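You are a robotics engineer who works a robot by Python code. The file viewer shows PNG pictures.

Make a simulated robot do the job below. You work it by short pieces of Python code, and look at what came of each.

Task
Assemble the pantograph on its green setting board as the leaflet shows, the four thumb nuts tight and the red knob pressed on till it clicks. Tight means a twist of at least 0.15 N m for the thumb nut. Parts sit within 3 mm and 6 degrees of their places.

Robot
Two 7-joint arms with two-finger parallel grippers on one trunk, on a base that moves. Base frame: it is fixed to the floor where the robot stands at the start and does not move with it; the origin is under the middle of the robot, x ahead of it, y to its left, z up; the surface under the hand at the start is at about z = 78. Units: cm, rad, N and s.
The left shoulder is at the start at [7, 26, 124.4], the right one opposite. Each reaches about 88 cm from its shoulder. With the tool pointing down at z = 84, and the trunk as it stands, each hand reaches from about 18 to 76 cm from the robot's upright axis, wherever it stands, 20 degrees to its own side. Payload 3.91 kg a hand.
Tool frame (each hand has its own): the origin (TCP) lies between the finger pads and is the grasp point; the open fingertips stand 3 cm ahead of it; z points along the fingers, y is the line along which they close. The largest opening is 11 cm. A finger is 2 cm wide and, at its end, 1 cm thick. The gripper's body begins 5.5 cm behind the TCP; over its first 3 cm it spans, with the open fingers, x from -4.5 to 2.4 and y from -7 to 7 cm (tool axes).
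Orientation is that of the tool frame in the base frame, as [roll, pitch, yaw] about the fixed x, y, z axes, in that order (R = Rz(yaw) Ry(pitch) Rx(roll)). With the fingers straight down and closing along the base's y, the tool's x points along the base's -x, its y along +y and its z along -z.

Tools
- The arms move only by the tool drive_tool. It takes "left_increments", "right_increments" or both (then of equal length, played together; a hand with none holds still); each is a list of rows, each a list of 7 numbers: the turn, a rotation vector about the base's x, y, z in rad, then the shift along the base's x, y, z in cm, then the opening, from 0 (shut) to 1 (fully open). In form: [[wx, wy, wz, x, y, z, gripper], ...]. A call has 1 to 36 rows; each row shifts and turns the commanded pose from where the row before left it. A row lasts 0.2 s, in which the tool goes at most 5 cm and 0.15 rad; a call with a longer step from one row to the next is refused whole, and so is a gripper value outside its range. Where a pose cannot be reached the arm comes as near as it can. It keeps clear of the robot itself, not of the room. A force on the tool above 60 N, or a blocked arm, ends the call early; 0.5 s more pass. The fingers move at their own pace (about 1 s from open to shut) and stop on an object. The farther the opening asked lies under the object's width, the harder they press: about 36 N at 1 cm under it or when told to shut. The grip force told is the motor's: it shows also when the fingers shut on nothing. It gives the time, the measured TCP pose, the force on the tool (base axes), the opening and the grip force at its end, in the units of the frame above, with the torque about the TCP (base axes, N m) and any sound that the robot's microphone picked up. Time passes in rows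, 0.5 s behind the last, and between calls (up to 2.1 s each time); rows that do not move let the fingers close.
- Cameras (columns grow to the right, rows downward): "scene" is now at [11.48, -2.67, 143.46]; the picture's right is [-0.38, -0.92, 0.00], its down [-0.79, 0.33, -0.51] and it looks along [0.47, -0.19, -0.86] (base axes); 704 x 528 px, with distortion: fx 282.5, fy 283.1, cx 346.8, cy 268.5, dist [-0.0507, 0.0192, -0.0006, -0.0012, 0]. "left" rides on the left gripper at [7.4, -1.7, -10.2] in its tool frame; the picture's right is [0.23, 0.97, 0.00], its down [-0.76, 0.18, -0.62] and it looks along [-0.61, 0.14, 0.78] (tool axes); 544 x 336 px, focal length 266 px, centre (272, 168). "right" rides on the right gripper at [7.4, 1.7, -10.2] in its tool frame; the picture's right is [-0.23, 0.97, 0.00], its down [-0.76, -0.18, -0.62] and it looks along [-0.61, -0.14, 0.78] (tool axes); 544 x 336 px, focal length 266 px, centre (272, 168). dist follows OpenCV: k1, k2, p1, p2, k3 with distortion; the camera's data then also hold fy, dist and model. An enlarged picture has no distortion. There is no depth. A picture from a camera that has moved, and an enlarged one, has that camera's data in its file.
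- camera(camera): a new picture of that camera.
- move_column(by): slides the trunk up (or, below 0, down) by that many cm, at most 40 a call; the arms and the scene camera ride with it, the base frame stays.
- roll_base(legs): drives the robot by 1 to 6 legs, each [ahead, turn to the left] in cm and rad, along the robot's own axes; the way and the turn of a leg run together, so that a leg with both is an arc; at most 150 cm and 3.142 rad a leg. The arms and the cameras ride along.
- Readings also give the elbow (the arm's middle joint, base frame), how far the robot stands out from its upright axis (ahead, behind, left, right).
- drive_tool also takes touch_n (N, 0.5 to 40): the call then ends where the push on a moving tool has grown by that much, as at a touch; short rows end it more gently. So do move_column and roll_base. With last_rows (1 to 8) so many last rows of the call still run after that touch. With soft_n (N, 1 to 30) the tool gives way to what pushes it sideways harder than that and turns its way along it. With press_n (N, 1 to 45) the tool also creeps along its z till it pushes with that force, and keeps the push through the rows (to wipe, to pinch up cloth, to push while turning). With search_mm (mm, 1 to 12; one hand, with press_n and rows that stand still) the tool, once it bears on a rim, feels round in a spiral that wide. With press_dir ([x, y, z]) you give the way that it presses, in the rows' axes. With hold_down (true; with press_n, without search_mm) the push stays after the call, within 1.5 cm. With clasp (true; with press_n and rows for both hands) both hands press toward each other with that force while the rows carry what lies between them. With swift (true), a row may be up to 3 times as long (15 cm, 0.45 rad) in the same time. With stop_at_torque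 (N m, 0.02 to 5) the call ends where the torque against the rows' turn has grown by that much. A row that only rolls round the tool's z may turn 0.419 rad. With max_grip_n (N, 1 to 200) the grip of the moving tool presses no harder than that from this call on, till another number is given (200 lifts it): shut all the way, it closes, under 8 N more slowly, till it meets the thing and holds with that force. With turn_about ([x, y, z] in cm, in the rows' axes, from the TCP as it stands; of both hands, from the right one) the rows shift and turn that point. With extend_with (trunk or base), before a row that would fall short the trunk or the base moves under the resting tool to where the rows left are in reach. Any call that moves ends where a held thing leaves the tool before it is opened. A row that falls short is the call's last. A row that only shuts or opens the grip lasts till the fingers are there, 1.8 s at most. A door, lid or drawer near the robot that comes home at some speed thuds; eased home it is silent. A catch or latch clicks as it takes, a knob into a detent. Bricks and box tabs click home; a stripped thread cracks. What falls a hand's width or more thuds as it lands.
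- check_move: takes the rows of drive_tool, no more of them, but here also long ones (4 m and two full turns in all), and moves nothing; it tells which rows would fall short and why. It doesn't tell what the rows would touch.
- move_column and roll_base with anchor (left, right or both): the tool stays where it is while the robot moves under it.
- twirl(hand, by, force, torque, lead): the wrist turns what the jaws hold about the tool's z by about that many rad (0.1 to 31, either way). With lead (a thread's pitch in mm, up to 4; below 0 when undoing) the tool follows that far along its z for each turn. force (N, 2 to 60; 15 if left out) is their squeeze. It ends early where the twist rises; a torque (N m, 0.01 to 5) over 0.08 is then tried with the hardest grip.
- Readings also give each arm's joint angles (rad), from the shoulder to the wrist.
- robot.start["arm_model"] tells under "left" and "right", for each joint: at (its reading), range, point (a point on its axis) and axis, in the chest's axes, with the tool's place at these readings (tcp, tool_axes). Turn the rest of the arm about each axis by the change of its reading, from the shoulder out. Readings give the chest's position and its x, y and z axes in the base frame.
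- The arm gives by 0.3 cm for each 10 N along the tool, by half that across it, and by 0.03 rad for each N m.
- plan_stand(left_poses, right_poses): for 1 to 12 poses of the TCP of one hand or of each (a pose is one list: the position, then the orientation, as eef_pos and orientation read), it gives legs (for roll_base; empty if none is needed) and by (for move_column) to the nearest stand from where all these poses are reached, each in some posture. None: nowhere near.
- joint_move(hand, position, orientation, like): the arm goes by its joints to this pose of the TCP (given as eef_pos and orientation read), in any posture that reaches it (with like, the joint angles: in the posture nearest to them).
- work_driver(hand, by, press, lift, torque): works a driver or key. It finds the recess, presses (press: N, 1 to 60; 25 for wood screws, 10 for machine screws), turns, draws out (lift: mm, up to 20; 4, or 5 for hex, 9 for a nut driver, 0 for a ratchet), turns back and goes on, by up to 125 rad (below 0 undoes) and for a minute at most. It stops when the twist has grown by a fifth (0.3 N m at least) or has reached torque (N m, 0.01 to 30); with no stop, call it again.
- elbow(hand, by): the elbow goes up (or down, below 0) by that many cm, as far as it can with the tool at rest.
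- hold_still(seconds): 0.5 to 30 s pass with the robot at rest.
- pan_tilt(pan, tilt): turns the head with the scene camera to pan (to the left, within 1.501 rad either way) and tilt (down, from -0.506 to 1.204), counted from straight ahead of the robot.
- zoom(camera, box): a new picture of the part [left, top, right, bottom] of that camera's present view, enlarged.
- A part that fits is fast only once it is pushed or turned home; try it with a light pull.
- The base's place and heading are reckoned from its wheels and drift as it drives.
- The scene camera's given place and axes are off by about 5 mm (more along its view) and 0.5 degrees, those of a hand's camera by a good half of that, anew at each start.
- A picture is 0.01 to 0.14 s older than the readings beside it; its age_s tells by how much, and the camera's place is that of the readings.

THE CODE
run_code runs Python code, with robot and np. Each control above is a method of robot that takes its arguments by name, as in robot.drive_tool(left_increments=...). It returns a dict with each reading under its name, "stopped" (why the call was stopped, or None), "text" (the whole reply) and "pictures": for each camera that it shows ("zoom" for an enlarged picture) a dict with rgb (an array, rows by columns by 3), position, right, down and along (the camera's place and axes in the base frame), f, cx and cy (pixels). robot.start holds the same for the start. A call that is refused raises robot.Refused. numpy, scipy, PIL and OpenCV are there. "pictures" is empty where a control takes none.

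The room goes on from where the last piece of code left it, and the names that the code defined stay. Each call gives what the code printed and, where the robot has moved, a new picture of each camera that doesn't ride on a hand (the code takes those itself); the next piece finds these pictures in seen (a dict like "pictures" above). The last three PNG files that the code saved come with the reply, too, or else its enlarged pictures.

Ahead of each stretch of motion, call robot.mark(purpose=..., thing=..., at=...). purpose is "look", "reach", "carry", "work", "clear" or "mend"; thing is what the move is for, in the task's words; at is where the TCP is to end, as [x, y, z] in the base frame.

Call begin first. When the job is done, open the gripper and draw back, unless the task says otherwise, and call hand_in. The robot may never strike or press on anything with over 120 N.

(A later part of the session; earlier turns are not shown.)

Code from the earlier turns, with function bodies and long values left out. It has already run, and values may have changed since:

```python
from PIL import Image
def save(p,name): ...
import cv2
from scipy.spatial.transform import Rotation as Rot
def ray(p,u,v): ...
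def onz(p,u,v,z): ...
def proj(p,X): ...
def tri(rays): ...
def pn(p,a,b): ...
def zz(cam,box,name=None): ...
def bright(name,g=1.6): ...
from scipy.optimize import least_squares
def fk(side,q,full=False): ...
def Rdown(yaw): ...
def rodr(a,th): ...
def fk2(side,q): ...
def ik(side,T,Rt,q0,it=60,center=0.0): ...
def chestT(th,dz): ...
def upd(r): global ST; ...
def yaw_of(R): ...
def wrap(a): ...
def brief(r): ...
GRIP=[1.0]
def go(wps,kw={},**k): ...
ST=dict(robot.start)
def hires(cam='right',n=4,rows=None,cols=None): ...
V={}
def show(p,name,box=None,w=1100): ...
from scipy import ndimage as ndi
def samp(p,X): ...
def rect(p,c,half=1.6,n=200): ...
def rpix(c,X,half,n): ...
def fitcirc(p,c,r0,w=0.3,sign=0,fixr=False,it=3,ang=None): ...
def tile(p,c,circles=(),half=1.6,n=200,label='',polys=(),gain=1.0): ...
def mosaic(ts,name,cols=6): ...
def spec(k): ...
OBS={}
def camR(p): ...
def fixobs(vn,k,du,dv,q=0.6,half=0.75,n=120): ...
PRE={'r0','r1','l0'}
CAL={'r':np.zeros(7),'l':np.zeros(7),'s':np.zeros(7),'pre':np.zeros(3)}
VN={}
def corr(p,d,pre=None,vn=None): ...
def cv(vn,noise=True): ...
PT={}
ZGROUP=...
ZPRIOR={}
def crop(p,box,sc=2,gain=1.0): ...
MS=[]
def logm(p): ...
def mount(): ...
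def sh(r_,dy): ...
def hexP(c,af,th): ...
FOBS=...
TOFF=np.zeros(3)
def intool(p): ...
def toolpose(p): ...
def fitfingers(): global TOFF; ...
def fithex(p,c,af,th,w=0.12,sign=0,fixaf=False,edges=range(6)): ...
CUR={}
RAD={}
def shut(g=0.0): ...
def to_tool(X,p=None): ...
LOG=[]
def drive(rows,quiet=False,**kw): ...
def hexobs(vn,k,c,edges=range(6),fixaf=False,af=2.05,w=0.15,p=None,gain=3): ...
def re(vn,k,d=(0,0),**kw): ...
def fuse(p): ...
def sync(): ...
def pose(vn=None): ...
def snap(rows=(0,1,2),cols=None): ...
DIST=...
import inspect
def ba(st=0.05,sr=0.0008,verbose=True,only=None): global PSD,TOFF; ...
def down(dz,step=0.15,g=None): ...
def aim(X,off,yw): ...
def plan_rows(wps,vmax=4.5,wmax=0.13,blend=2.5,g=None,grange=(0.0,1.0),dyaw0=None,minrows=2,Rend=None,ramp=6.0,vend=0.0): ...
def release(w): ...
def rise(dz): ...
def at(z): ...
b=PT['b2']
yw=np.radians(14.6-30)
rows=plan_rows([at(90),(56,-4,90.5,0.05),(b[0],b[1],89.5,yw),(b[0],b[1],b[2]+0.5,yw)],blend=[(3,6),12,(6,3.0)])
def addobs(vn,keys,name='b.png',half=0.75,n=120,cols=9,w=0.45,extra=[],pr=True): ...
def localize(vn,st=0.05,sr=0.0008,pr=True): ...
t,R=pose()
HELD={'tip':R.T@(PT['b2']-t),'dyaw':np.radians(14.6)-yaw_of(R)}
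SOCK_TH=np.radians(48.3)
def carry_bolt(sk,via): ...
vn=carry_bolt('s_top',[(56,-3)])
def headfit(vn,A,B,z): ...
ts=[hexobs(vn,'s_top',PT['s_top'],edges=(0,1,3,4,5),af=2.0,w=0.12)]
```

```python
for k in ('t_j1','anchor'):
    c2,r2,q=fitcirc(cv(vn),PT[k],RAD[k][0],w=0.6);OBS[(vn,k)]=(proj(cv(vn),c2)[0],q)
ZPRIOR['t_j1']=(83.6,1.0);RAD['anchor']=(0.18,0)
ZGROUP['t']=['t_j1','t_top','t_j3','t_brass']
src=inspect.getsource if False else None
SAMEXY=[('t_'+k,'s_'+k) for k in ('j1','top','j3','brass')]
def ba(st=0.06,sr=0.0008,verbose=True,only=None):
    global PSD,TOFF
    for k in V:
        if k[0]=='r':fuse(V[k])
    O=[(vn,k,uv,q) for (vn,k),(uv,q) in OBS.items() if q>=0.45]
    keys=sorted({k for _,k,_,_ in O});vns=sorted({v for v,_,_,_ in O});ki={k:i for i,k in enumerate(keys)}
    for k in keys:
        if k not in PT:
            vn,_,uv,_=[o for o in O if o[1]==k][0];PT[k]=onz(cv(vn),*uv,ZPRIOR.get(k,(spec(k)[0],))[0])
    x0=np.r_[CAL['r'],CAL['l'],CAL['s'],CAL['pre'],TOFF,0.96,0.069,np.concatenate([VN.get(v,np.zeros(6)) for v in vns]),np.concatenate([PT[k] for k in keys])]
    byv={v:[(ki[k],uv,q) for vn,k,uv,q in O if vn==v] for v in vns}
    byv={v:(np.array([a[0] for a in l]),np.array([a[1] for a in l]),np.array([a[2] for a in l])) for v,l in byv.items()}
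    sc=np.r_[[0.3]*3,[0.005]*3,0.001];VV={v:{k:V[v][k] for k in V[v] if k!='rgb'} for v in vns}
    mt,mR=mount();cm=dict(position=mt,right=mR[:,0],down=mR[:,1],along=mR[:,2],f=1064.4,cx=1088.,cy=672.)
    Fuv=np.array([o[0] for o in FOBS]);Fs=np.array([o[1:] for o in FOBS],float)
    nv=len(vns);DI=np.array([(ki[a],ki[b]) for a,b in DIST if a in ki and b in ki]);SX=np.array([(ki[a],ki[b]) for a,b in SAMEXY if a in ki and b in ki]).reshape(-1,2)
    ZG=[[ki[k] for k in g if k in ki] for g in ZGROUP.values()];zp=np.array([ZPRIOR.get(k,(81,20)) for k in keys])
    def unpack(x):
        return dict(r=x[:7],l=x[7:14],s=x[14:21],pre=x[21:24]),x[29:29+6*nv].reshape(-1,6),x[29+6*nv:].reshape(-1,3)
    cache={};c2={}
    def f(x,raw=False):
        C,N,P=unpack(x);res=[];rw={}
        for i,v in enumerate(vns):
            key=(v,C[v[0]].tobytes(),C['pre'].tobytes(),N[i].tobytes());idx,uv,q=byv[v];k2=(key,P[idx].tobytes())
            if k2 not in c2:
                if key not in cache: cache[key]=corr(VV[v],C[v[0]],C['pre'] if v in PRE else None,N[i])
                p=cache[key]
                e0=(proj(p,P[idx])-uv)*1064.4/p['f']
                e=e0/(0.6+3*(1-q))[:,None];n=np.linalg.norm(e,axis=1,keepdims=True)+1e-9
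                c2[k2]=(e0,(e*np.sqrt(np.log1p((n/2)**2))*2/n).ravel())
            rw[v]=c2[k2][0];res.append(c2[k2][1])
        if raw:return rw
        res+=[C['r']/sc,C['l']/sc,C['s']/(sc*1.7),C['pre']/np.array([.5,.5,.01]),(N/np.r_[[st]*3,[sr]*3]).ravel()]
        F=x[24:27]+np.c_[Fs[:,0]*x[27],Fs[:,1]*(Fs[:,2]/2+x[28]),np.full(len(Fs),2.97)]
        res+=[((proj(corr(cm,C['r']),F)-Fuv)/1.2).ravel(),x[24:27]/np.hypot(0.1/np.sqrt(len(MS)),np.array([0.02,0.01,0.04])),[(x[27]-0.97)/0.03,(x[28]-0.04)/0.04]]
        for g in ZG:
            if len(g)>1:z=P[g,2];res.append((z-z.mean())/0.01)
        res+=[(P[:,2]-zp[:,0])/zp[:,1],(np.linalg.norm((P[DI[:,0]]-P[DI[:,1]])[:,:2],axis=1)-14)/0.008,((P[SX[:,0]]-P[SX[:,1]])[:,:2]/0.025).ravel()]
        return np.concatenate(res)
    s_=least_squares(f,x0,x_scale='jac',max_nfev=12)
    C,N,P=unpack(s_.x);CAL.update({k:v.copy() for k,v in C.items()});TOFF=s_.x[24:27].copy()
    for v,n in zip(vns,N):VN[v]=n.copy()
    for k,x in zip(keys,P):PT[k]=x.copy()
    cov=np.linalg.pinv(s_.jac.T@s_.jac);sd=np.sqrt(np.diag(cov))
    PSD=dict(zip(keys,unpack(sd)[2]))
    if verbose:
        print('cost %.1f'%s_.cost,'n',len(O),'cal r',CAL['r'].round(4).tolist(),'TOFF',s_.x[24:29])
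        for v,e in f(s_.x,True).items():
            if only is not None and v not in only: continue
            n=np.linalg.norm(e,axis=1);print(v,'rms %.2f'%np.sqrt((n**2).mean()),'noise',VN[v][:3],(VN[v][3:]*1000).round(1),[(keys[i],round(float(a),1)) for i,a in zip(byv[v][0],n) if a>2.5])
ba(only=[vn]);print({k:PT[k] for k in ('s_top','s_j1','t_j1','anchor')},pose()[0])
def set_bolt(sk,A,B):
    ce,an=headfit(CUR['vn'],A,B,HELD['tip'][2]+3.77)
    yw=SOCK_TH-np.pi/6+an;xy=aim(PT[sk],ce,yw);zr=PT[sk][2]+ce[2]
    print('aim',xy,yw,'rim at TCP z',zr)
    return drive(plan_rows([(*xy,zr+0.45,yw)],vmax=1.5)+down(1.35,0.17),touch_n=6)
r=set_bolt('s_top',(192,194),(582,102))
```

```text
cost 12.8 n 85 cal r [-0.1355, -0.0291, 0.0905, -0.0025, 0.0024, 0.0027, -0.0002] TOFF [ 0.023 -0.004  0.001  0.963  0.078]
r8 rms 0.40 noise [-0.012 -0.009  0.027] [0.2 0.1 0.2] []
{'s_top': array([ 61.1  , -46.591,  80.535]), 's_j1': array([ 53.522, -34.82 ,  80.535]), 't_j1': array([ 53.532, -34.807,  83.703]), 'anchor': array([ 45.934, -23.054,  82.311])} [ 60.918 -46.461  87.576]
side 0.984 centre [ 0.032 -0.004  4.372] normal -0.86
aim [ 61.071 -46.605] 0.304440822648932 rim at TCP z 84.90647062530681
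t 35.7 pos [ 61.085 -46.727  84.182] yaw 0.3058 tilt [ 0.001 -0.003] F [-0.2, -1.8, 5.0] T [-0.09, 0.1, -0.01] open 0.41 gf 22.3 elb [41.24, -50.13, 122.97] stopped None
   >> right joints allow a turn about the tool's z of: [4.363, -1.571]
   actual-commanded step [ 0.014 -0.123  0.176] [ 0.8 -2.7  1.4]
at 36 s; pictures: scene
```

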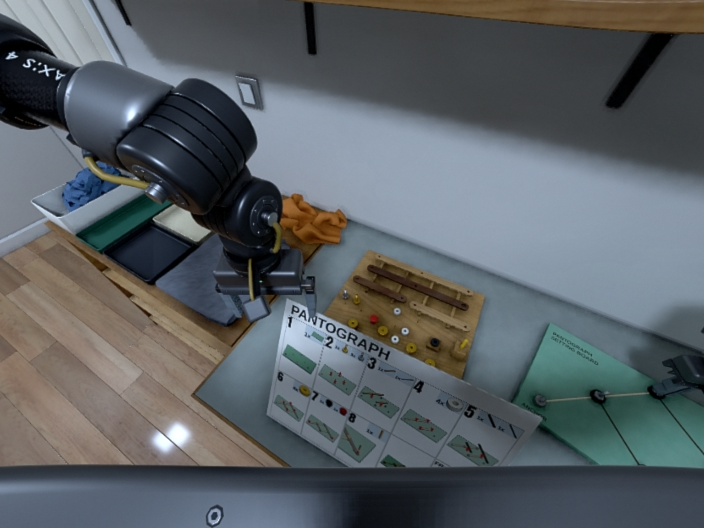

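```python
def reach_bolt(k,th,name,via,others):
    global HELD
    p,R=pose();robot.mark(purpose='clear',thing=HELD.get('name','steel bolt'),at=[p[0],p[1],90])
    release(2.0)
    b=PT[k];yw=np.radians(th-30)
    robot.mark(purpose='reach',thing=name,at=[b[0],b[1],b[2]+0.5])
    rows=plan_rows([at(90.5)]+[(*v,90.5,0.1) for v in via]+[(b[0],b[1],89.5,yw),(b[0],b[1],b[2]+0.5,yw)],blend=[(3,6)]+[12]*len(via)+[(6,3.0)])
    t=robot.check_move(right_increments=rows)['text'];print(len(rows),t)
    assert t.startswith('every')
    drive(rows);vn=snap();show(V[vn],'a.png',(0,0,2176,1008))
    addobs(vn,[k]+others);localize(vn)
    t,R=pose();HELD={'tip':R.T@(PT[k]-t),'dyaw':np.radians(th)-yaw_of(R),'name':name};print(HELD)
reach_bolt('bb',24.7,'brass bolt',[(56.5,-3)],['b3','n4','n3','w1','w2','w3','w4','n2','bush'])
```

```text
25 every row is in reach
t 42.3 pos [49.738 25.294 82.848] yaw -0.0895 tilt [-0.001 -0.003] F [0.2, 0.0, -0.2] T [-0.01, -0.01, 0.02] open 2.04 gf 0.0 elb [48.47, 3.6, 118.43] stopped None
   >> right joints allow a turn about the tool's z of: [2.967, -3.491]
   actual-commanded step [-0.137  0.103 -0.249] [-1.3 -2.6  3. ]
bb [-0.002 -0.019] 0.257 0.44 REJ | b3 [-0.044  0.019] 0.244 0.39 REJ | n4 [ 0.004 -0.069] 0.381 0.33 REJ | n3 [-0.075 -0.139] 0.252 0.39 REJ | w3 [-0.032  0.015] 0.357 0.22 REJ | 
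Traceback (most recent call last):
  File "code37", line 12, in reach_bolt
    addobs(vn,[k]+others);localize(vn)
                          ~~~~~~~~^^^^
  File "code34", line 23, in localize
    s_=least_squares(f,np.zeros(6),x_scale=np.r_[[st]*3,[sr]*3]);VN[vn]=s_.x
  File "code34", line 21, in f
    e=(proj(corr(b,CAL['r'],None,x),P)-uv)/(1.0+3*(1-q))[:,None];n=np.linalg.norm(e,axis=1,keepdims=True)+1e-9
       ~~~~^^^^^^^^^^^^^^^^^^^^^^^^^^^
  File "code4", line 16, in proj
    X=np.atleast_2d(np.array(X,float))-np.array(p['position'])
      ~~~~~~~~~~~~~~~~~~~~~~~~~~~~~~~~^~~~~~~~~~~~~~~~~~~~~~~~
ValueError: operands could not be broadcast together with shapes (1,0) (3,)
at 42 s; pictures: scene, a.png, b.png
```

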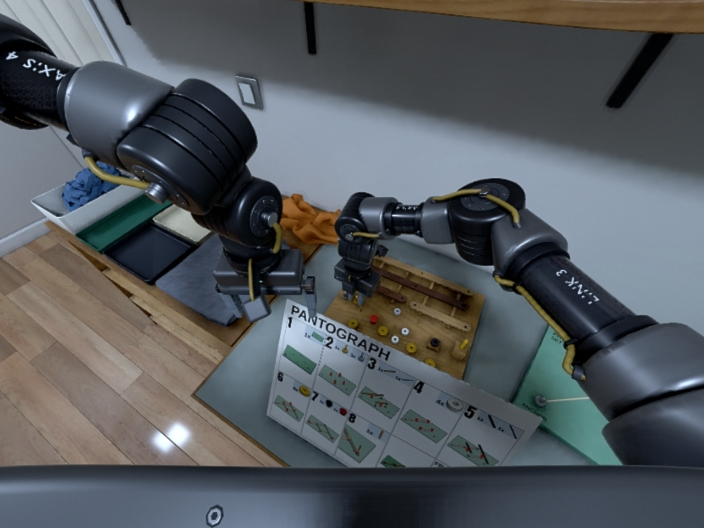

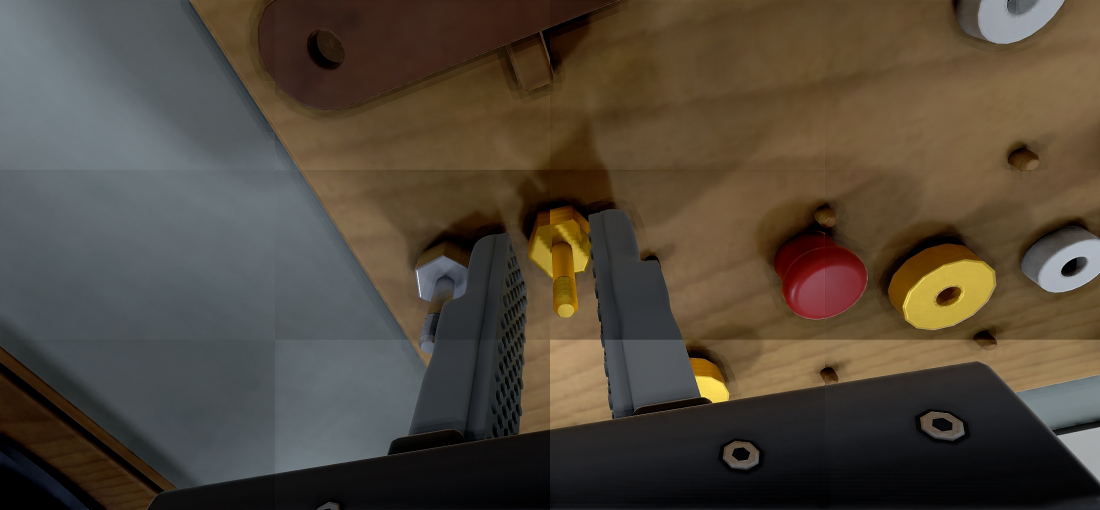

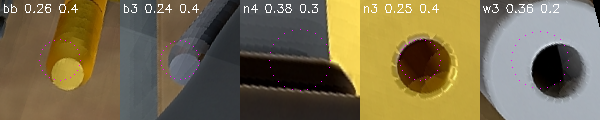

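```python
def coarse(p,c,r0,sign,R=0.3):
    h=0.0125;n=int((R+r0+0.1)/h);g=np.arange(-n,n+1)*h
    X=np.zeros((len(g),len(g),3));X[...,0]=c[0]+g[:,None];X[...,1]=c[1]+g[None,:];X[...,2]=c[2]
    I=samp(p,X);gx=ndi.gaussian_filter(I,(1.5,1.5,0),order=(1,0,0));gy=ndi.gaussian_filter(I,(1.5,1.5,0),order=(0,1,0))
    m=int(R/h);S=np.zeros((2*m+1,2*m+1))
    for a in np.linspace(0,2*np.pi,48,endpoint=False):
        i,j=n+int(round(r0*np.cos(a)/h)),n+int(round(r0*np.sin(a)/h))
        d=gx[i-m:i+m+1,j-m:j+m+1]*np.cos(a)+gy[i-m:i+m+1,j-m:j+m+1]*np.sin(a)
        d=np.linalg.norm(d,axis=2) if sign==0 else np.maximum(sign*d.mean(2),0)
        S+=np.sqrt(d)
    i,j=np.unravel_index(S.argmax(),S.shape);return np.array([c[0]+(i-m)*h,c[1]+(j-m)*h,c[2]])
for k in ('b3','bb'):RAD[k]=(0.2,0)
def addobs(vn,keys,name='b.png',half=0.75,n=120,cols=9,w=0.2,extra=[],pr=True,R=0.3,gain=1.0):
    p=cv(vn);ts=[]
    for k in keys:
        z,r0,sg=spec(k);r0,sg=RAD.get(k,(r0,sg))
        uv=proj(p,PT[k])[0]
        if not(25<uv[0]<2150 and 25<uv[1]<985):continue
        c2,r2,q=fitcirc(p,coarse(p,PT[k],r0,sg,R),r0,w=w,sign=sg)
        ok=abs(r2/r0-1)<0.17 and q>0.5
        if ok:OBS[(vn,k)]=(proj(p,c2)[0],q)
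        if pr:print(k,(c2-PT[k])[:2],round(r2,3),round(q,2),'' if ok else 'REJ',end=' | ')
        ts.append(tile(p,c2,[(c2,r2)],half=half,n=n,label=f'{k} {r2:.2f} {q:.1f}',gain=gain))
    print()
    if name and ts+extra:mosaic(ts+extra,name,min(cols,len(ts+extra)))
vn=CUR['vn'];addobs(vn,['bb','b3','n3','w3','sd_L']);ba(only=[vn])
t,R=pose();HELD={'tip':R.T@(PT['bb']-t),'dyaw':np.radians(24.7)-yaw_of(R),'name':'brass bolt'};print(HELD,t)
r=upd(robot.check_move(right_increments=shut(GRIP[0])));p=robot.camera(camera='right')['pictures']['right'];print(p['position'],V[vn]['raw'][0],V[vn]['tcp'])
```

```text
bb [-0.178 -0.114] 0.201 0.97  | b3 [-0.156 -0.036] 0.19 0.74  | n3 [-0.153 -0.193] 0.339 0.93  | w3 [-0.167 -0.22 ] 0.339 0.89  | sd_L [-0.067 -0.032] 0.38 0.79  | 
cost 17.9 n 90 cal r [-0.148, -0.0297, 0.1017, -0.0029, 0.0026, 0.0026, -0.0003] TOFF [ 0.024 -0.002  0.     0.963  0.079]
r9 rms 0.49 noise [ 0.049  0.058 -0.092] [-0.1  0.2 -0.4] []
{'tip': array([0.094, 0.221, 0.094]), 'dyaw': np.float64(0.5209162854220007), 'name': 'brass bolt'} [49.788 25.35  82.756]
[57.   22.98 93.29] [57.   22.98 93.29] [49.67 25.28 82.79]
at 42 s; pictures: scene, b.png
```

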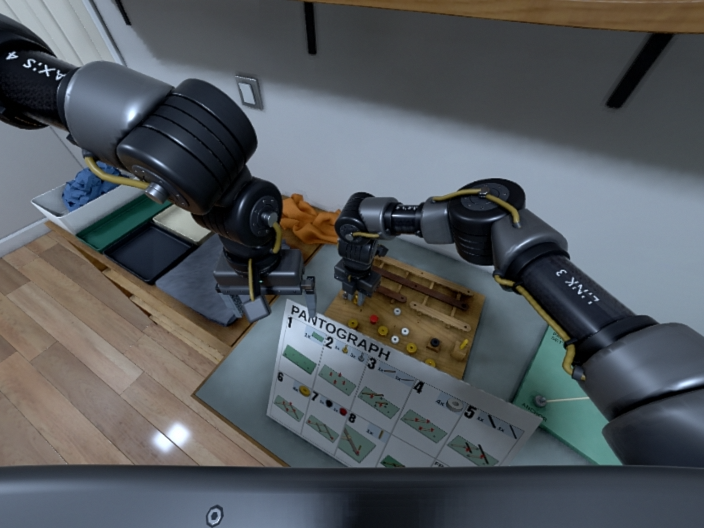

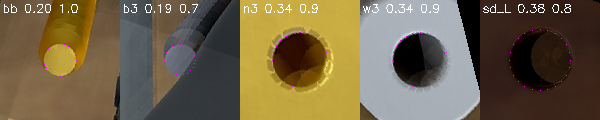

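```python
CMD={}
CMD['p'],CMD['R']=pose();CMD['R']=Rdown(yaw_of(CMD['R']))
_plan=plan_rows
def cmd_update(K,Kr=None):
    p,R=pose();F=np.array(ST['right_contact_force']);F=np.where(np.abs(F)>1.2,F,0);p=p-F*np.array([0.015,0.015,0.03])
    CMD['p']=CMD['p']+K*(p-CMD['p']);CMD['R']=Rot.from_rotvec((K if Kr is None else Kr)*Rot.from_matrix(R@CMD['R'].T).as_rotvec()).as_matrix()@CMD['R']
def drive(rows,quiet=False,**kw):
    A=np.array(rows);Rc=np.eye(3)
    for w in A[:,:3]:Rc=Rot.from_rotvec(w).as_matrix()@Rc
    r=upd(robot.drive_tool(right_increments=rows,**kw));GRIP[0]=rows[-1][6];sync()
    CMD['p']=CMD['p']+A[:,3:6].sum(0);CMD['R']=Rc@CMD['R']
    p1,R1=pose();e=np.r_[p1-CMD['p'],Rot.from_matrix(R1@CMD['R'].T).as_rotvec()];LOG.append((CMD['p'].copy(),e,r['stopped']))
    if r['stopped'] or 'press_n' in kw or 'soft_n' in kw: cmd_update(1.0,0.5)
    else: cmd_update(0.25,0.15)
    if not quiet: brief(r);print('   meas-cmd',e[:3],(e[3:]*1000).round(1))
    return r
def brief(r):
    p,R=pose()
    tilt=Rot.from_matrix(R@Rdown(yaw_of(R)).T).as_rotvec()[:2]
    print('t',r.get('time_s'),'pos',p,'yaw %.4f'%yaw_of(R),'tilt',tilt,'F',r['right_contact_force'],'T',r['right_ft_torque'],'open',r['right_opening'],'gf',r['right_gripper_force'],'elb',np.round(r['right_elbow']),'stopped',r['stopped'])
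    extra=[l for l in r['text'].split('\n') if not l.startswith(('time_s','left_','right_','trunk travel','robot x','stands out','chest ','head pan','right joints allow')) and l!=r['stopped']]
    if extra: print('   >>',' | '.join(extra))
_pose=pose
def plan_rows(wps,src='cmd',**k):
    global pose
    if src=='cmd':
        pose=lambda vn=None:(CMD['p'].copy(),CMD['R'].copy())
    else: k.setdefault('Rend','keep')
    try: return _plan(wps,**k)
    finally: pose=_pose
def at(z): return (CMD['p'][0],CMD['p'][1],z,yaw_of(CMD['R']))
def go(wps,kw={},**k):
    rows=plan_rows(wps,**k);assert len(rows)<=36,len(rows)
    t=robot.check_move(right_increments=rows)['text'];assert t.startswith('every'),t
    return drive(rows,**kw)
d=Rdown(yaw_of(R))@np.array([0.05,0.2,-0.35])
r=drive([[0,0,0,*map(float,d/2),GRIP[0]*0.8],[0,0,0,*map(float,d/2),GRIP[0]*0.6]]+shut(),max_grip_n=20)
HELD['tip']=HELD['tip']-np.array([0.05,0.2,-0.35])
def carry_bolt(sk,via):
    yw=SOCK_TH-HELD['dyaw'];X=PT[sk];xy=aim(X,(HELD['tip'][0],0),yw)
    robot.mark(purpose='carry',thing=HELD.get('name','steel bolt'),at=[*xy,84.0])
    r=go([at(90.5)]+[(*v,90.5,0.5*(yw+yaw_of(pose()[1]))) for v in via]+[(*xy,90.5,yw),(*xy,87.8,yw)],blend=[(3,6)]+[12]*len(via)+[(6,2)])
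    vn=snap();show(V[vn],'a.png',(0,0,2176,1008));Image.fromarray(crop(V[vn],(1020,380,1180,480),6,1.5)).save('b.png');return vn
vn=carry_bolt('s_brass',[(57,-6)])
```

```text
t 43.5 pos [49.738 25.043 83.38 ] yaw -0.0877 tilt [-0.    -0.003] F [1.1, 0.9, 1.9] T [0.03, -0.03, 0.01] open 0.42 gf 25.4 elb [ 48.   3. 118.] stopped None
   meas-cmd [-0.082 -0.102  0.273] [-0.3 -3.4  2.1]
t 48.6 pos [ 41.933 -42.825  87.776] yaw 0.3192 tilt [-0.008 -0.001] F [-0.1, -0.2, -0.2] T [0.02, 0.0, -0.01] open 0.43 gf 22.1 elb [ 26. -56. 125.] stopped None
   meas-cmd [ 0.075 -0.197 -0.024] [-7.7 -1.4 -2.9]
at 49 s; pictures: scene, a.png, b.png
```

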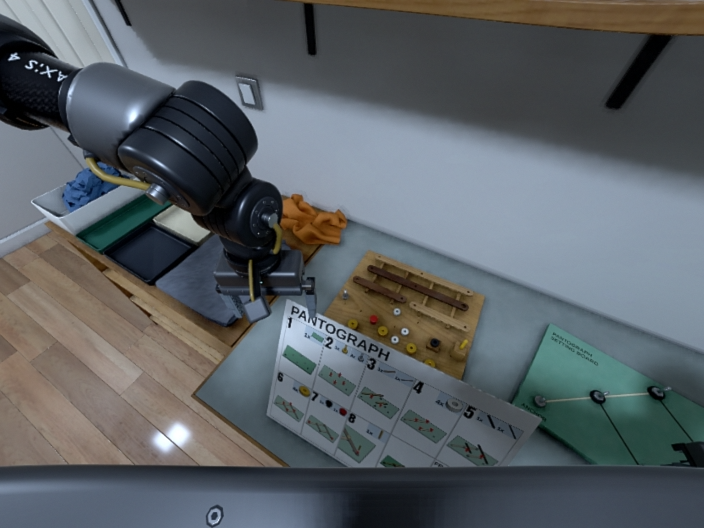

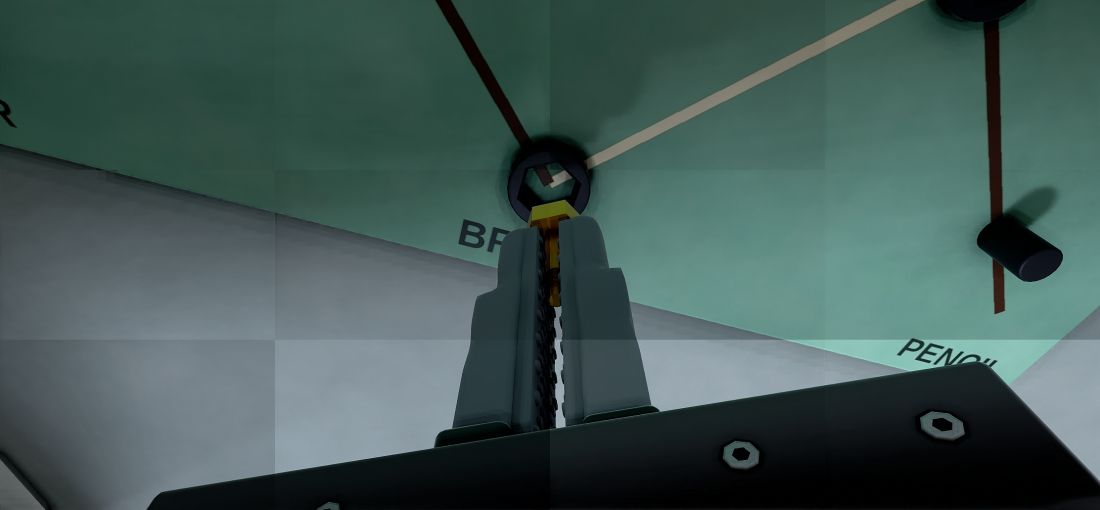

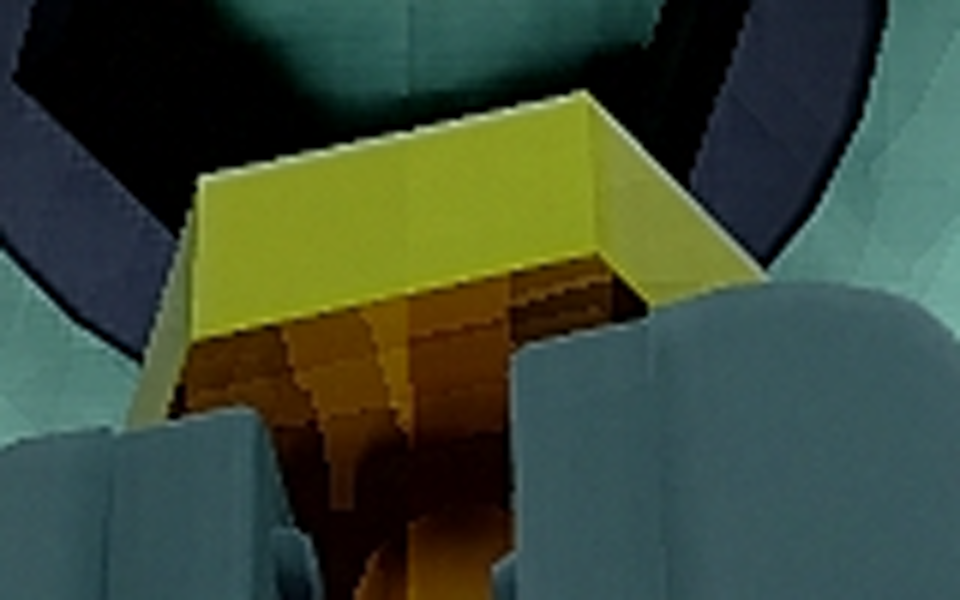

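```python
print(ST['chest position'])
HELD['tip'][2]=0.63
ts=[hexobs(vn,'s_brass',PT['s_brass'],edges=(0,1,3,4,5),af=2.0,w=0.15)]
print(PT['s_brass'])
PT['post']=onz(cv(vn),1041*2176/1100,264*2176/1100,82.1);RAD['post']=(0.6,0);ZPRIOR['post']=(82.1,2)
addobs(vn,['post'],extra=[cv2.resize(ts[0],(200,200))],half=1,n=200,gain=2)
c0=onz(cv('r0'),104*1200/1100,80+259*1200/1100,82.1);c2,r2,q=fitcirc(cv('r0'),coarse(cv('r0'),c0,0.6,0),0.6,w=0.2);print(c2,r2,q);OBS[('r0','post')]=(proj(cv('r0'),c2)[0],q)
ba(only=[vn]);print(PT['s_brass'],PT['post'],pose()[0])
def set_bolt(sk,A,B):
    ce,an=headfit(CUR['vn'],A,B,HELD['tip'][2]+3.77)
    yw=SOCK_TH-np.pi/6+an;t,R=pose();Rn=rodr(np.array([0,0,1.]),yw-yaw_of(R))@R
    xy=PT[sk][:2]-(Rn@ce)[:2];zr=PT[sk][2]+ce[2]
    print('aim',xy,yw,'rim at TCP z',zr)
    return drive(plan_rows([(*xy,zr+0.45,yw)],src='vis',vmax=1.5,ramp=3)+down(1.35,0.17),touch_n=6)
headfit(vn,(199,176),(585,89),4.4)
```

```text
[0.06, -0.11, 124.65]
r10 s_brass [ 41.86  -42.664  80.543] af 1.971 th 48.3 q 0.64
[ 41.899 -42.614  80.543]
post [-0.067 -0.049] 0.656 0.67  | 
[ 41.4   -59.883  82.1  ] 0.6666495117699496 0.5972222222222222
cost 18.6 n 93 cal r [-0.1433, -0.0264, 0.0978, -0.0028, 0.0027, 0.0026, -0.0003] TOFF [ 0.024 -0.003  0.     0.963  0.08 ]
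r10 rms 0.59 noise [0.026 0.029 0.009] [-0. -0.  0.] []
[ 41.888 -42.631  80.541] [ 41.369 -59.85   82.078] [ 41.959 -42.796  87.785]
side 0.971 centre [0.057 0.005 4.4  ] normal -0.24
at 49 s; pictures: b.png
```

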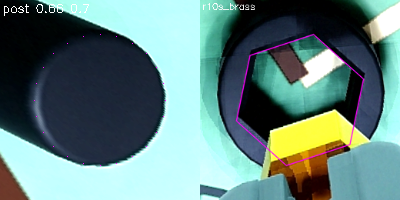

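```python
HELD['tip'][2]=0.70
r=set_bolt('s_brass',(199,176),(585,89))
```

```text
side 0.976 centre [ 0.026 -0.002  4.47 ] normal -0.24
aim [ 41.858 -42.606] 0.3152744870811548 rim at TCP z 85.01051575465726
t 51.3 pos [ 41.8   -42.507  84.892] yaw 0.3193 tilt [-0.007 -0.002] F [0.0, -0.3, 0.2] T [0.03, 0.0, 0.02] open 0.43 gf 21.9 elb [ 28. -56. 124.] stopped stopped in row 9 (right hand): the force on the tool changed by as much as was asked; the commanded pose now lies on the row's line, as far along as the tool got
   meas-cmd [ 0.024 -0.019  0.772] [-5.5 -2.2  1.6]
at 51 s; pictures: scene
```

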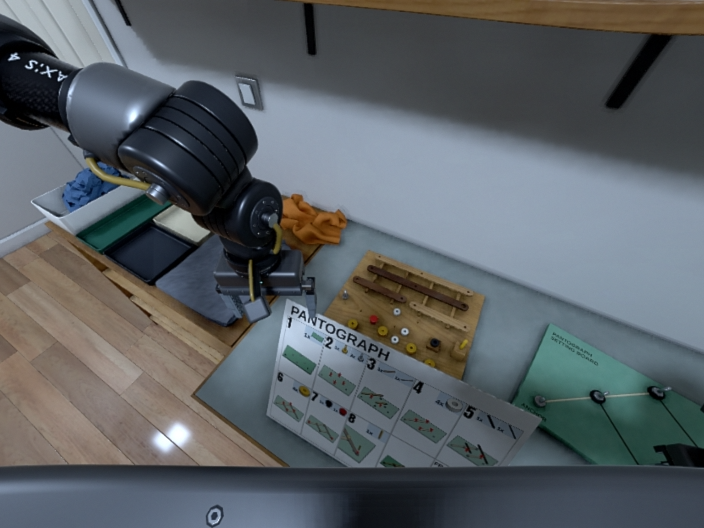

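```python
vn=snap();Image.fromarray(crop(V[vn],(960,320,1240,520),4,3.0)).save('a.png')
addobs(vn,['post'],name=None)
c2,r2,q=fitcirc(cv(vn),PT['s_brass'],1.41,w=0.15,ang=(-50,85),fixr=True);print(c2-PT['s_brass'],q)
c3,r3,q3=fitcirc(cv('r10'),PT['s_brass'],1.41,w=0.15,ang=(-50,85),fixr=True);print(c3-PT['s_brass'],q3)
mosaic([tile(cv(vn),PT['s_brass'],[(c2,r2)],polys=[hexP(PT['s_brass'],1.98,SOCK_TH)],half=1.8,n=400,gain=4),tile(cv('r10'),PT['s_brass'],[(c3,r3)],polys=[hexP(PT['s_brass'],1.98,SOCK_TH)],half=1.8,n=400,gain=4)],'b.png',2)
```

```text
[0.024 0.034 0.   ] 0.6041666666666666
[ 0.026 -0.015  0.   ] 0.4583333333333333
at 51 s; pictures: a.png, b.png
```

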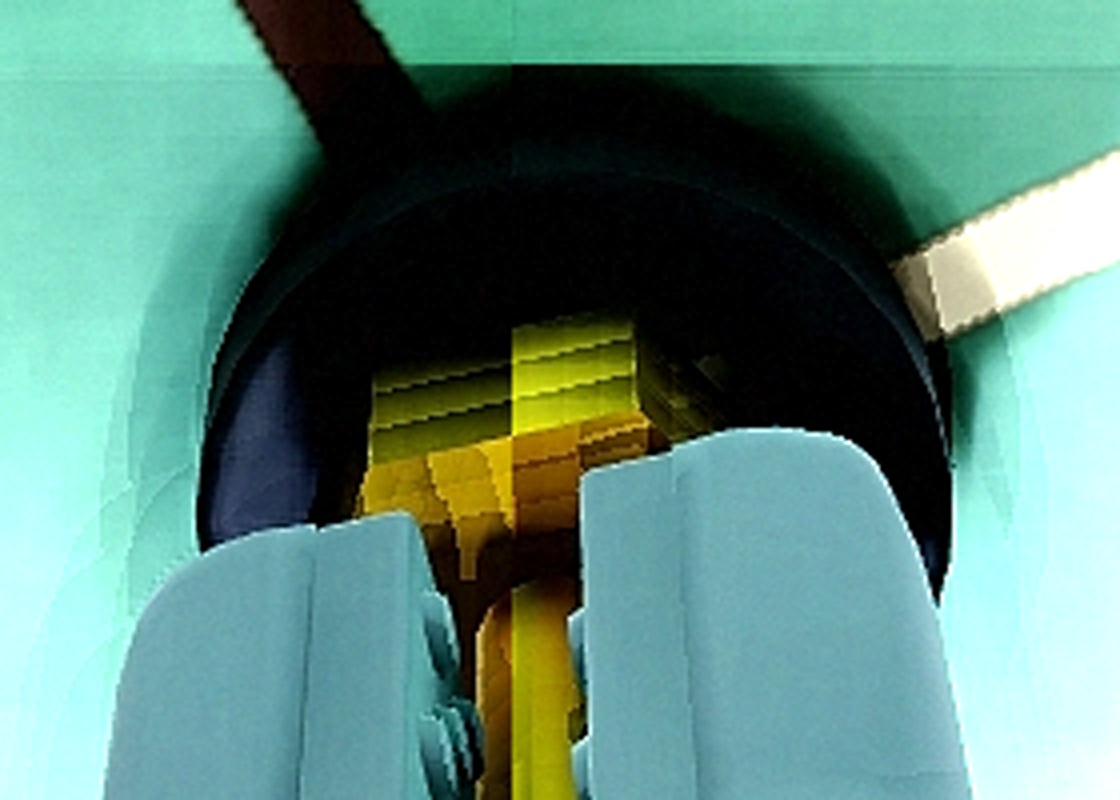

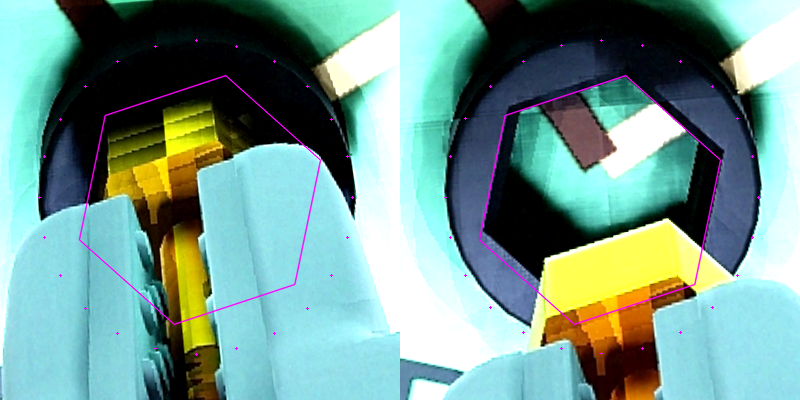

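```python
r=drive([[0,0,0,0.06,-0.07,0,0.0]]+down(0.75,0.15),touch_n=9)
```

```text
t 52.9 pos [ 41.839 -42.654  84.298] yaw 0.3177 tilt [-0.006  0.002] F [0.4, -3.1, 2.5] T [-0.12, 0.01, 0.01] open 0.43 gf 22.1 elb [ 28. -56. 124.] stopped None
   meas-cmd [-0.021 -0.077  0.156] [-1.9  3.1 -0.9]
at 53 s; pictures: scene
```

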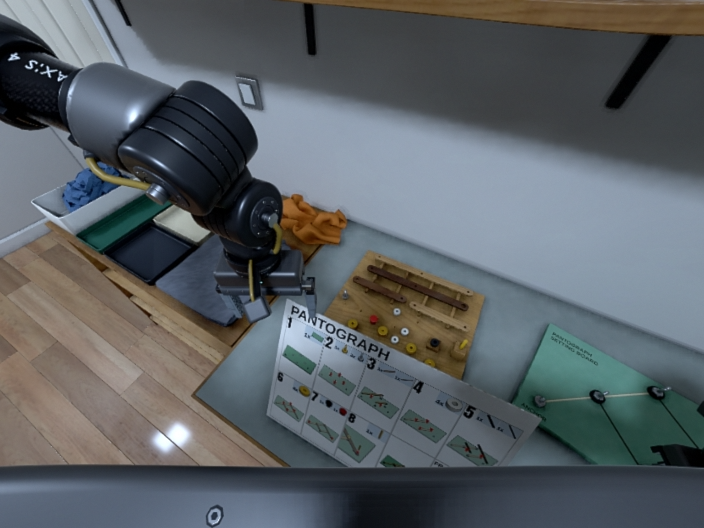

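```python
def reach_bolt(k,th,name,via,others):
    global HELD
    p,R=pose();robot.mark(purpose='clear',thing=HELD.get('name','steel bolt'),at=[p[0],p[1],90])
    release(2.0)
    b=PT[k];yw=np.radians(th-30)
    robot.mark(purpose='reach',thing=name,at=[b[0],b[1],b[2]+0.6])
    go([at(90.5)]+[(*v,90.5,0.2) for v in via]+[(b[0],b[1],89.5,yw),(b[0],b[1],b[2]+0.65,yw)],blend=[(3,6)]+[12]*len(via)+[(6,3.0)])
    vn=snap();show(V[vn],'a.png',(0,0,2176,1008),w=800)
    addobs(vn,[k]+others);localize(vn)
    t,R=pose();HELD={'tip':R.T@(PT[k]-t),'dyaw':np.radians(th)-yaw_of(R),'name':name};print(HELD)
reach_bolt('b3',39.3,'steel bolt',[(57,-6)],['n4','n3','w1','w2','w3','sd_L'])
```

```text
t 59.1 pos [50.162 28.575 83.31 ] yaw 0.1603 tilt [0.002 0.001] F [0.1, -0.8, -0.2] T [-0.02, 0.01, -0.05] open 2.0 gf 0.0 elb [ 46.   7. 119.] stopped None
   meas-cmd [ 0.311 -0.121  0.006] [ 1.7  0.6 -2. ]
b3 [0.061 0.053] 0.197 1.0  | n4 [0.321 0.327] 0.343 0.5 REJ | n3 [0.058 0.124] 0.349 0.68  | w3 [0.065 0.154] 0.332 0.9  | 
loc r12 [-0.006 -0.056  0.068] [-0.2  0.   0.3] res {'b3': 0.4, 'n3': 0.5, 'w3': 0.7}
{'tip': array([-0.272, -0.223,  0.724]), 'dyaw': np.float64(0.525299221610544), 'name': 'steel bolt'}
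at 59 s; pictures: scene, a.png, b.png
```

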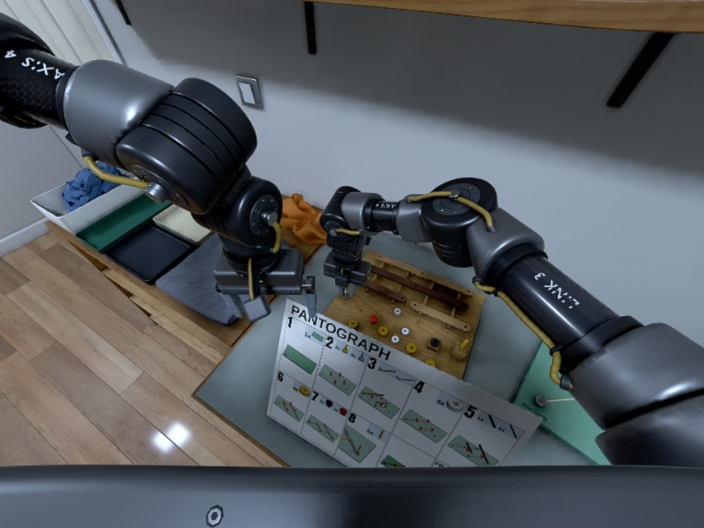

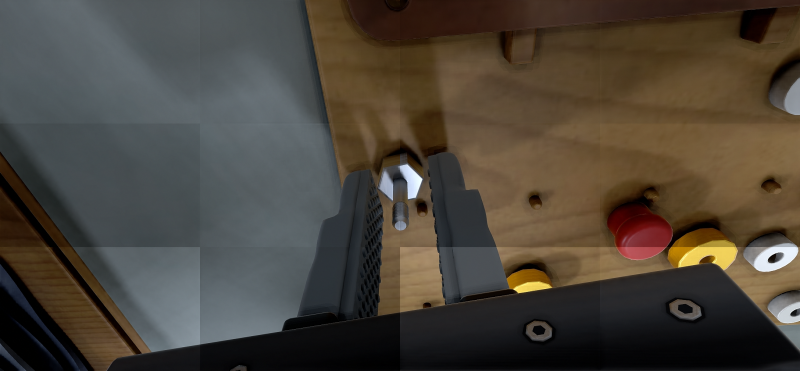

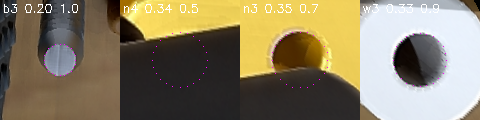

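```python
def wait(s=0.6):
    r=upd(robot.hold_still(seconds=s));sync();brief(r);return r
print(ST['chest position'],ST['right_joint angles'])
wait(1.0);print(ST['chest position'],ST['right_joint angles'])
vn=snap();addobs(vn,['b3','w3'],name=None);localize(vn)
t,R=pose();print(R.T@(PT['b3']-t),t,CMD['p'])
```

```text
[0.16, 0.07, 124.67] [1.454, -0.188, -2.051, 0.888, -1.134, 0.19, -0.073]
t 60.1 pos [50.122 28.588 83.325] yaw 0.1604 tilt [0.002 0.   ] F [0.3, 0.2, -1.1] T [0.01, 0.0, -0.02] open 2.0 gf 0.0 elb [ 46.   7. 119.] stopped None
[0.17, 0.06, 124.67] [1.456, -0.188, -2.051, 0.892, -1.134, 0.188, -0.072]
b3 [-0.021  0.03 ] 0.2 0.97  | w3 [-0.061 -0.061] 0.337 0.96  | 
loc r13 [-0.01  -0.023 -0.049] [ 0.4 -0.1  0.1] res {'b3': 0.5, 'w3': 0.8}
[-0.236 -0.17   0.623] [50.112 28.565 83.276] [49.929 28.667 83.306]
at 60 s; pictures: scene, 327_zoom.png, 328_zoom.png, 329_zoom.png
```

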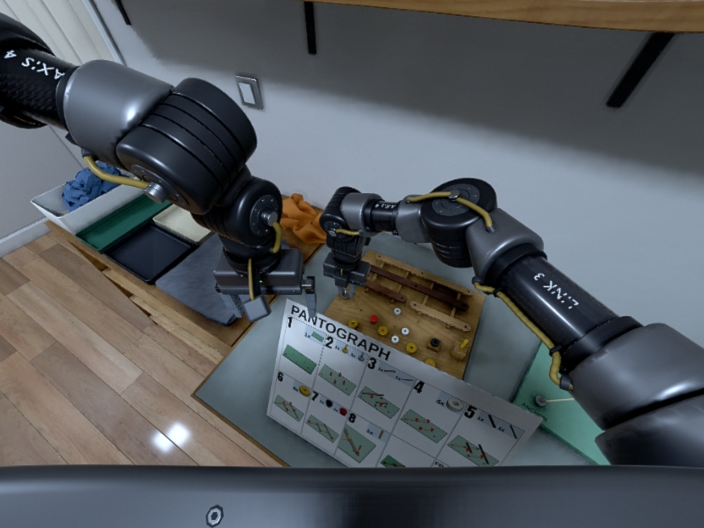

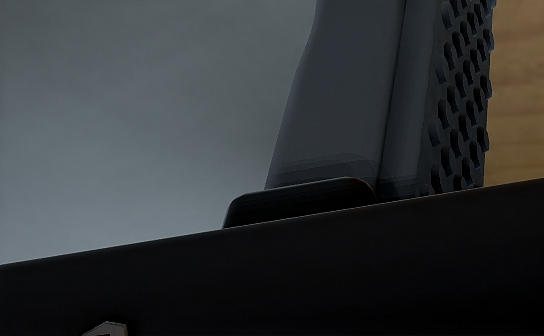

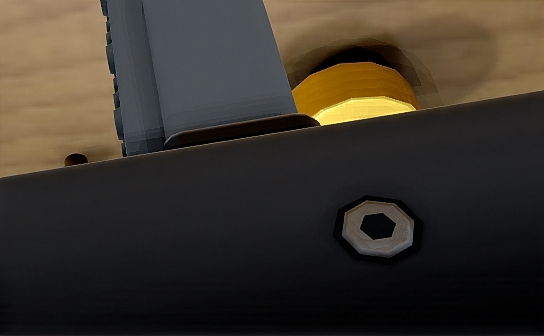

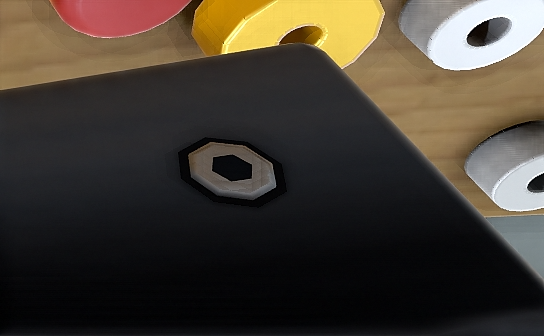

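```python
def centre_and_shut(d,gmax=20):
    g=GRIP[0];return drive([[0,0,0,*map(float,d/2),g*0.85],[0,0,0,*map(float,d/2),g*0.7]]+shut(),max_grip_n=gmax)
d=(PT['b3']-t)*np.array([0.85,0.85,0]);r=centre_and_shut(d)
HELD['tip']=np.array([0,0,0.62])
vn=carry_bolt('s_j3',[(57,-6)])
```

```text
t 61.6 pos [49.799 28.738 83.361] yaw 0.1606 tilt [0.003 0.   ] F [-0.2, -0.1, 0.6] T [0.01, 0.01, 0.0] open 0.41 gf 35.6 elb [ 46.   7. 119.] stopped None
   meas-cmd [ 0.091 -0.041  0.055] [ 2.7  0.3 -1.4]
t 67.5 pos [ 49.329 -54.536  87.899] yaw 0.3131 tilt [ 0.006 -0.001] F [1.3, 0.3, -0.2] T [0.0, -0.01, 0.01] open 0.44 gf 22.4 elb [ 29. -56. 125.] stopped None
   meas-cmd [-0.14  -0.137  0.099] [ 5.7 -1.2 -4.6]
at 67 s; pictures: scene, a.png, b.png
```

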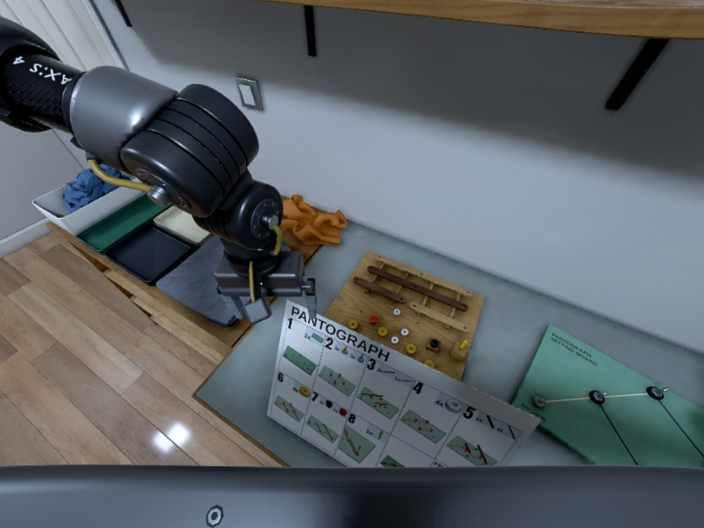

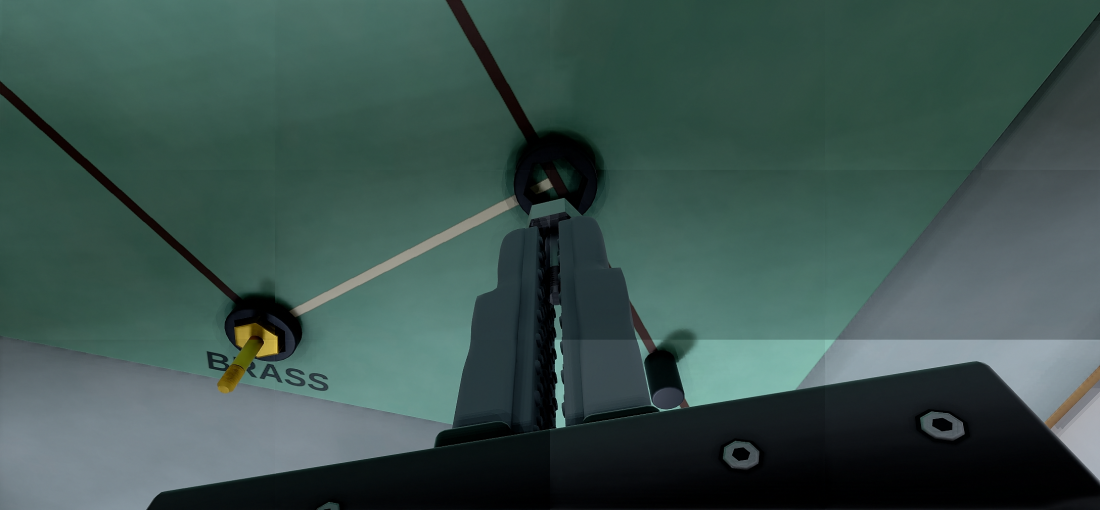

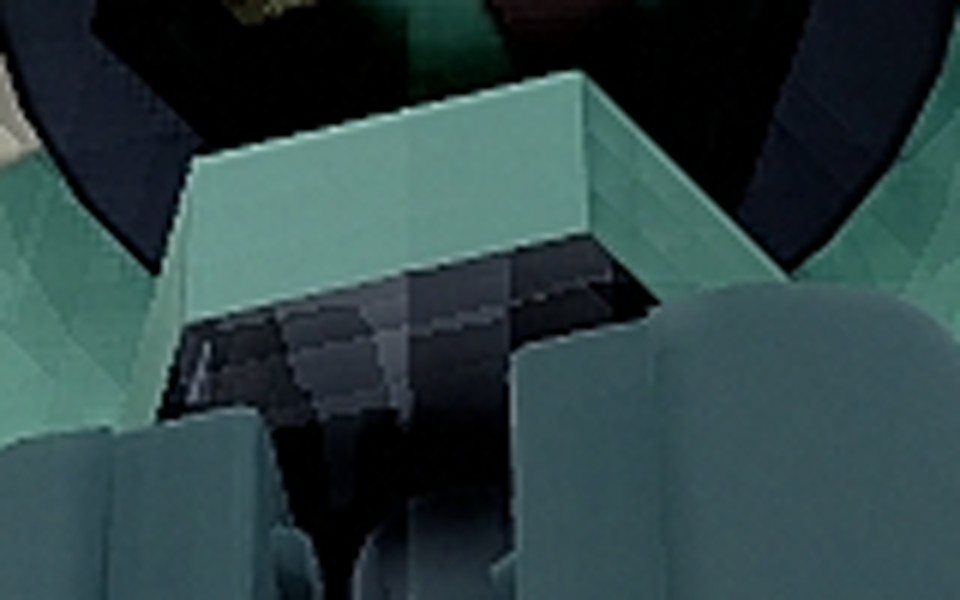

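```python
print(ST['chest position'])
ts=[hexobs(vn,'s_j3',PT['s_j3'],edges=(0,1,3,4,5),af=2.0,w=0.15)];print(PT['s_j3'])
PT['t_brass']=np.r_[PT['s_brass'][:2],PT['t_j1'][2]];RAD['t_brass']=(0.2,0);ZPRIOR['t_brass']=(83.7,1)
addobs(vn,['post','t_brass'],extra=[cv2.resize(ts[0],(200,200))],half=1,n=200,gain=2)
ba(only=[vn]);print(PT['s_j3'],PT['t_brass'],PT['post'],pose()[0])
HELD['tip'][2]=0.68
def set_bolt(sk,A,B):
    ce,an=headfit(CUR['vn'],A,B,HELD['tip'][2]+3.77)
    yw=SOCK_TH-np.pi/6+an;t,R=pose();Rn=rodr(np.array([0,0,1.]),yw-yaw_of(R))@R
    xy=PT[sk][:2]-(Rn@ce)[:2]+np.array([0,-0.04]);zr=PT[sk][2]+ce[2]
    print('aim',xy,yw,'rim at TCP z',zr)
    return drive(plan_rows([(*xy,zr+0.45,yw)],src='vis',vmax=1.5,ramp=3)+down(1.35,0.17),touch_n=9)
r=set_bolt('s_j3',(193,157),(581,70))
```

```text
[0.0, -0.03, 125.11]
r14 s_j3 [ 49.36  -54.496  80.54 ] af 2.001 th 48.0 q 0.70
[ 49.469 -54.4    80.54 ]
post [-0.114 -0.146] 0.643 0.67  | t_brass [ 0.02  -0.115] 0.195 0.9  | 
cost 24.3 n 101 cal r [-0.1383, -0.026, 0.1154, -0.0026, 0.0026, 0.0025, -0.0005] TOFF [ 0.02  -0.002 -0.     0.963  0.08 ]
r14 rms 1.32 noise [ 0.049  0.065 -0.002] [ 0.3 -0.   0.2] []
[ 49.441 -54.421  80.532] [ 41.885 -42.645  83.651] [ 41.332 -59.914  82.066] [ 49.375 -54.473  87.897]
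side 0.978 centre [ 0.086 -0.002  4.45 ] normal -0.13
aim [ 49.354 -54.517] 0.31718793826956915 rim at TCP z 84.98179371902617
t 70.3 pos [ 49.325 -54.387  84.895] yaw 0.3193 tilt [ 0.003 -0.007] F [0.1, -0.9, 0.9] T [-0.01, 0.0, 0.02] open 0.44 gf 22.1 elb [ 30. -56. 125.] stopped stopped in row 10 (right hand): the force on the tool changed by as much as was asked; the commanded pose now lies on the row's line, as far along as the tool got
   meas-cmd [-0.083  0.09   0.885] [ 1.8 -6.6 -1.6]
at 70 s; pictures: scene, b.png
```

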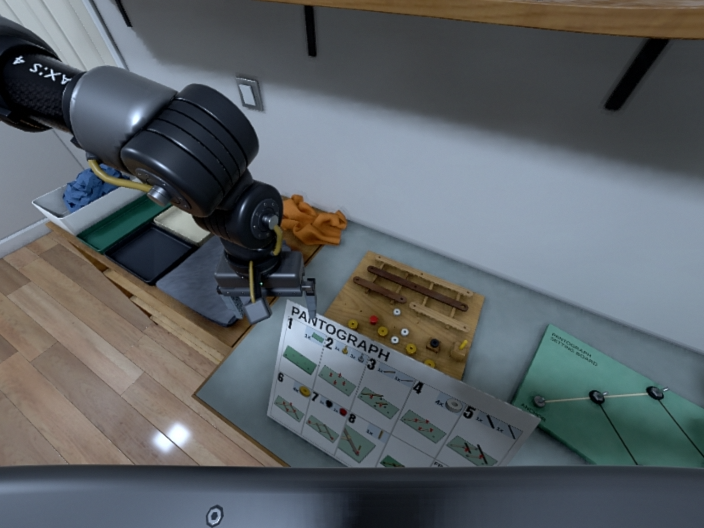

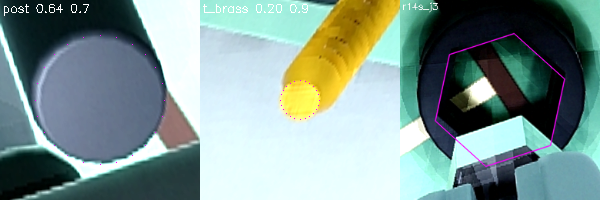

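```python
r=drive([[0,0,0,0.02,-0.10,0,0.0]]+down(0.75,0.15),touch_n=9)
```

```text
t 72.3 pos [ 49.36  -54.515  84.398] yaw 0.3194 tilt [-0.002  0.001] F [0.6, -0.4, -0.3] T [-0.02, -0.02, 0.04] open 0.44 gf 22.6 elb [ 30. -55. 125.] stopped stopped in row 6 (right hand): the force on the tool changed by as much as was asked; the commanded pose now lies on the row's line, as far along as the tool got
   meas-cmd [ 0.016 -0.028  0.253] [-3.6  4.1 -0.7]
at 72 s; pictures: scene
```

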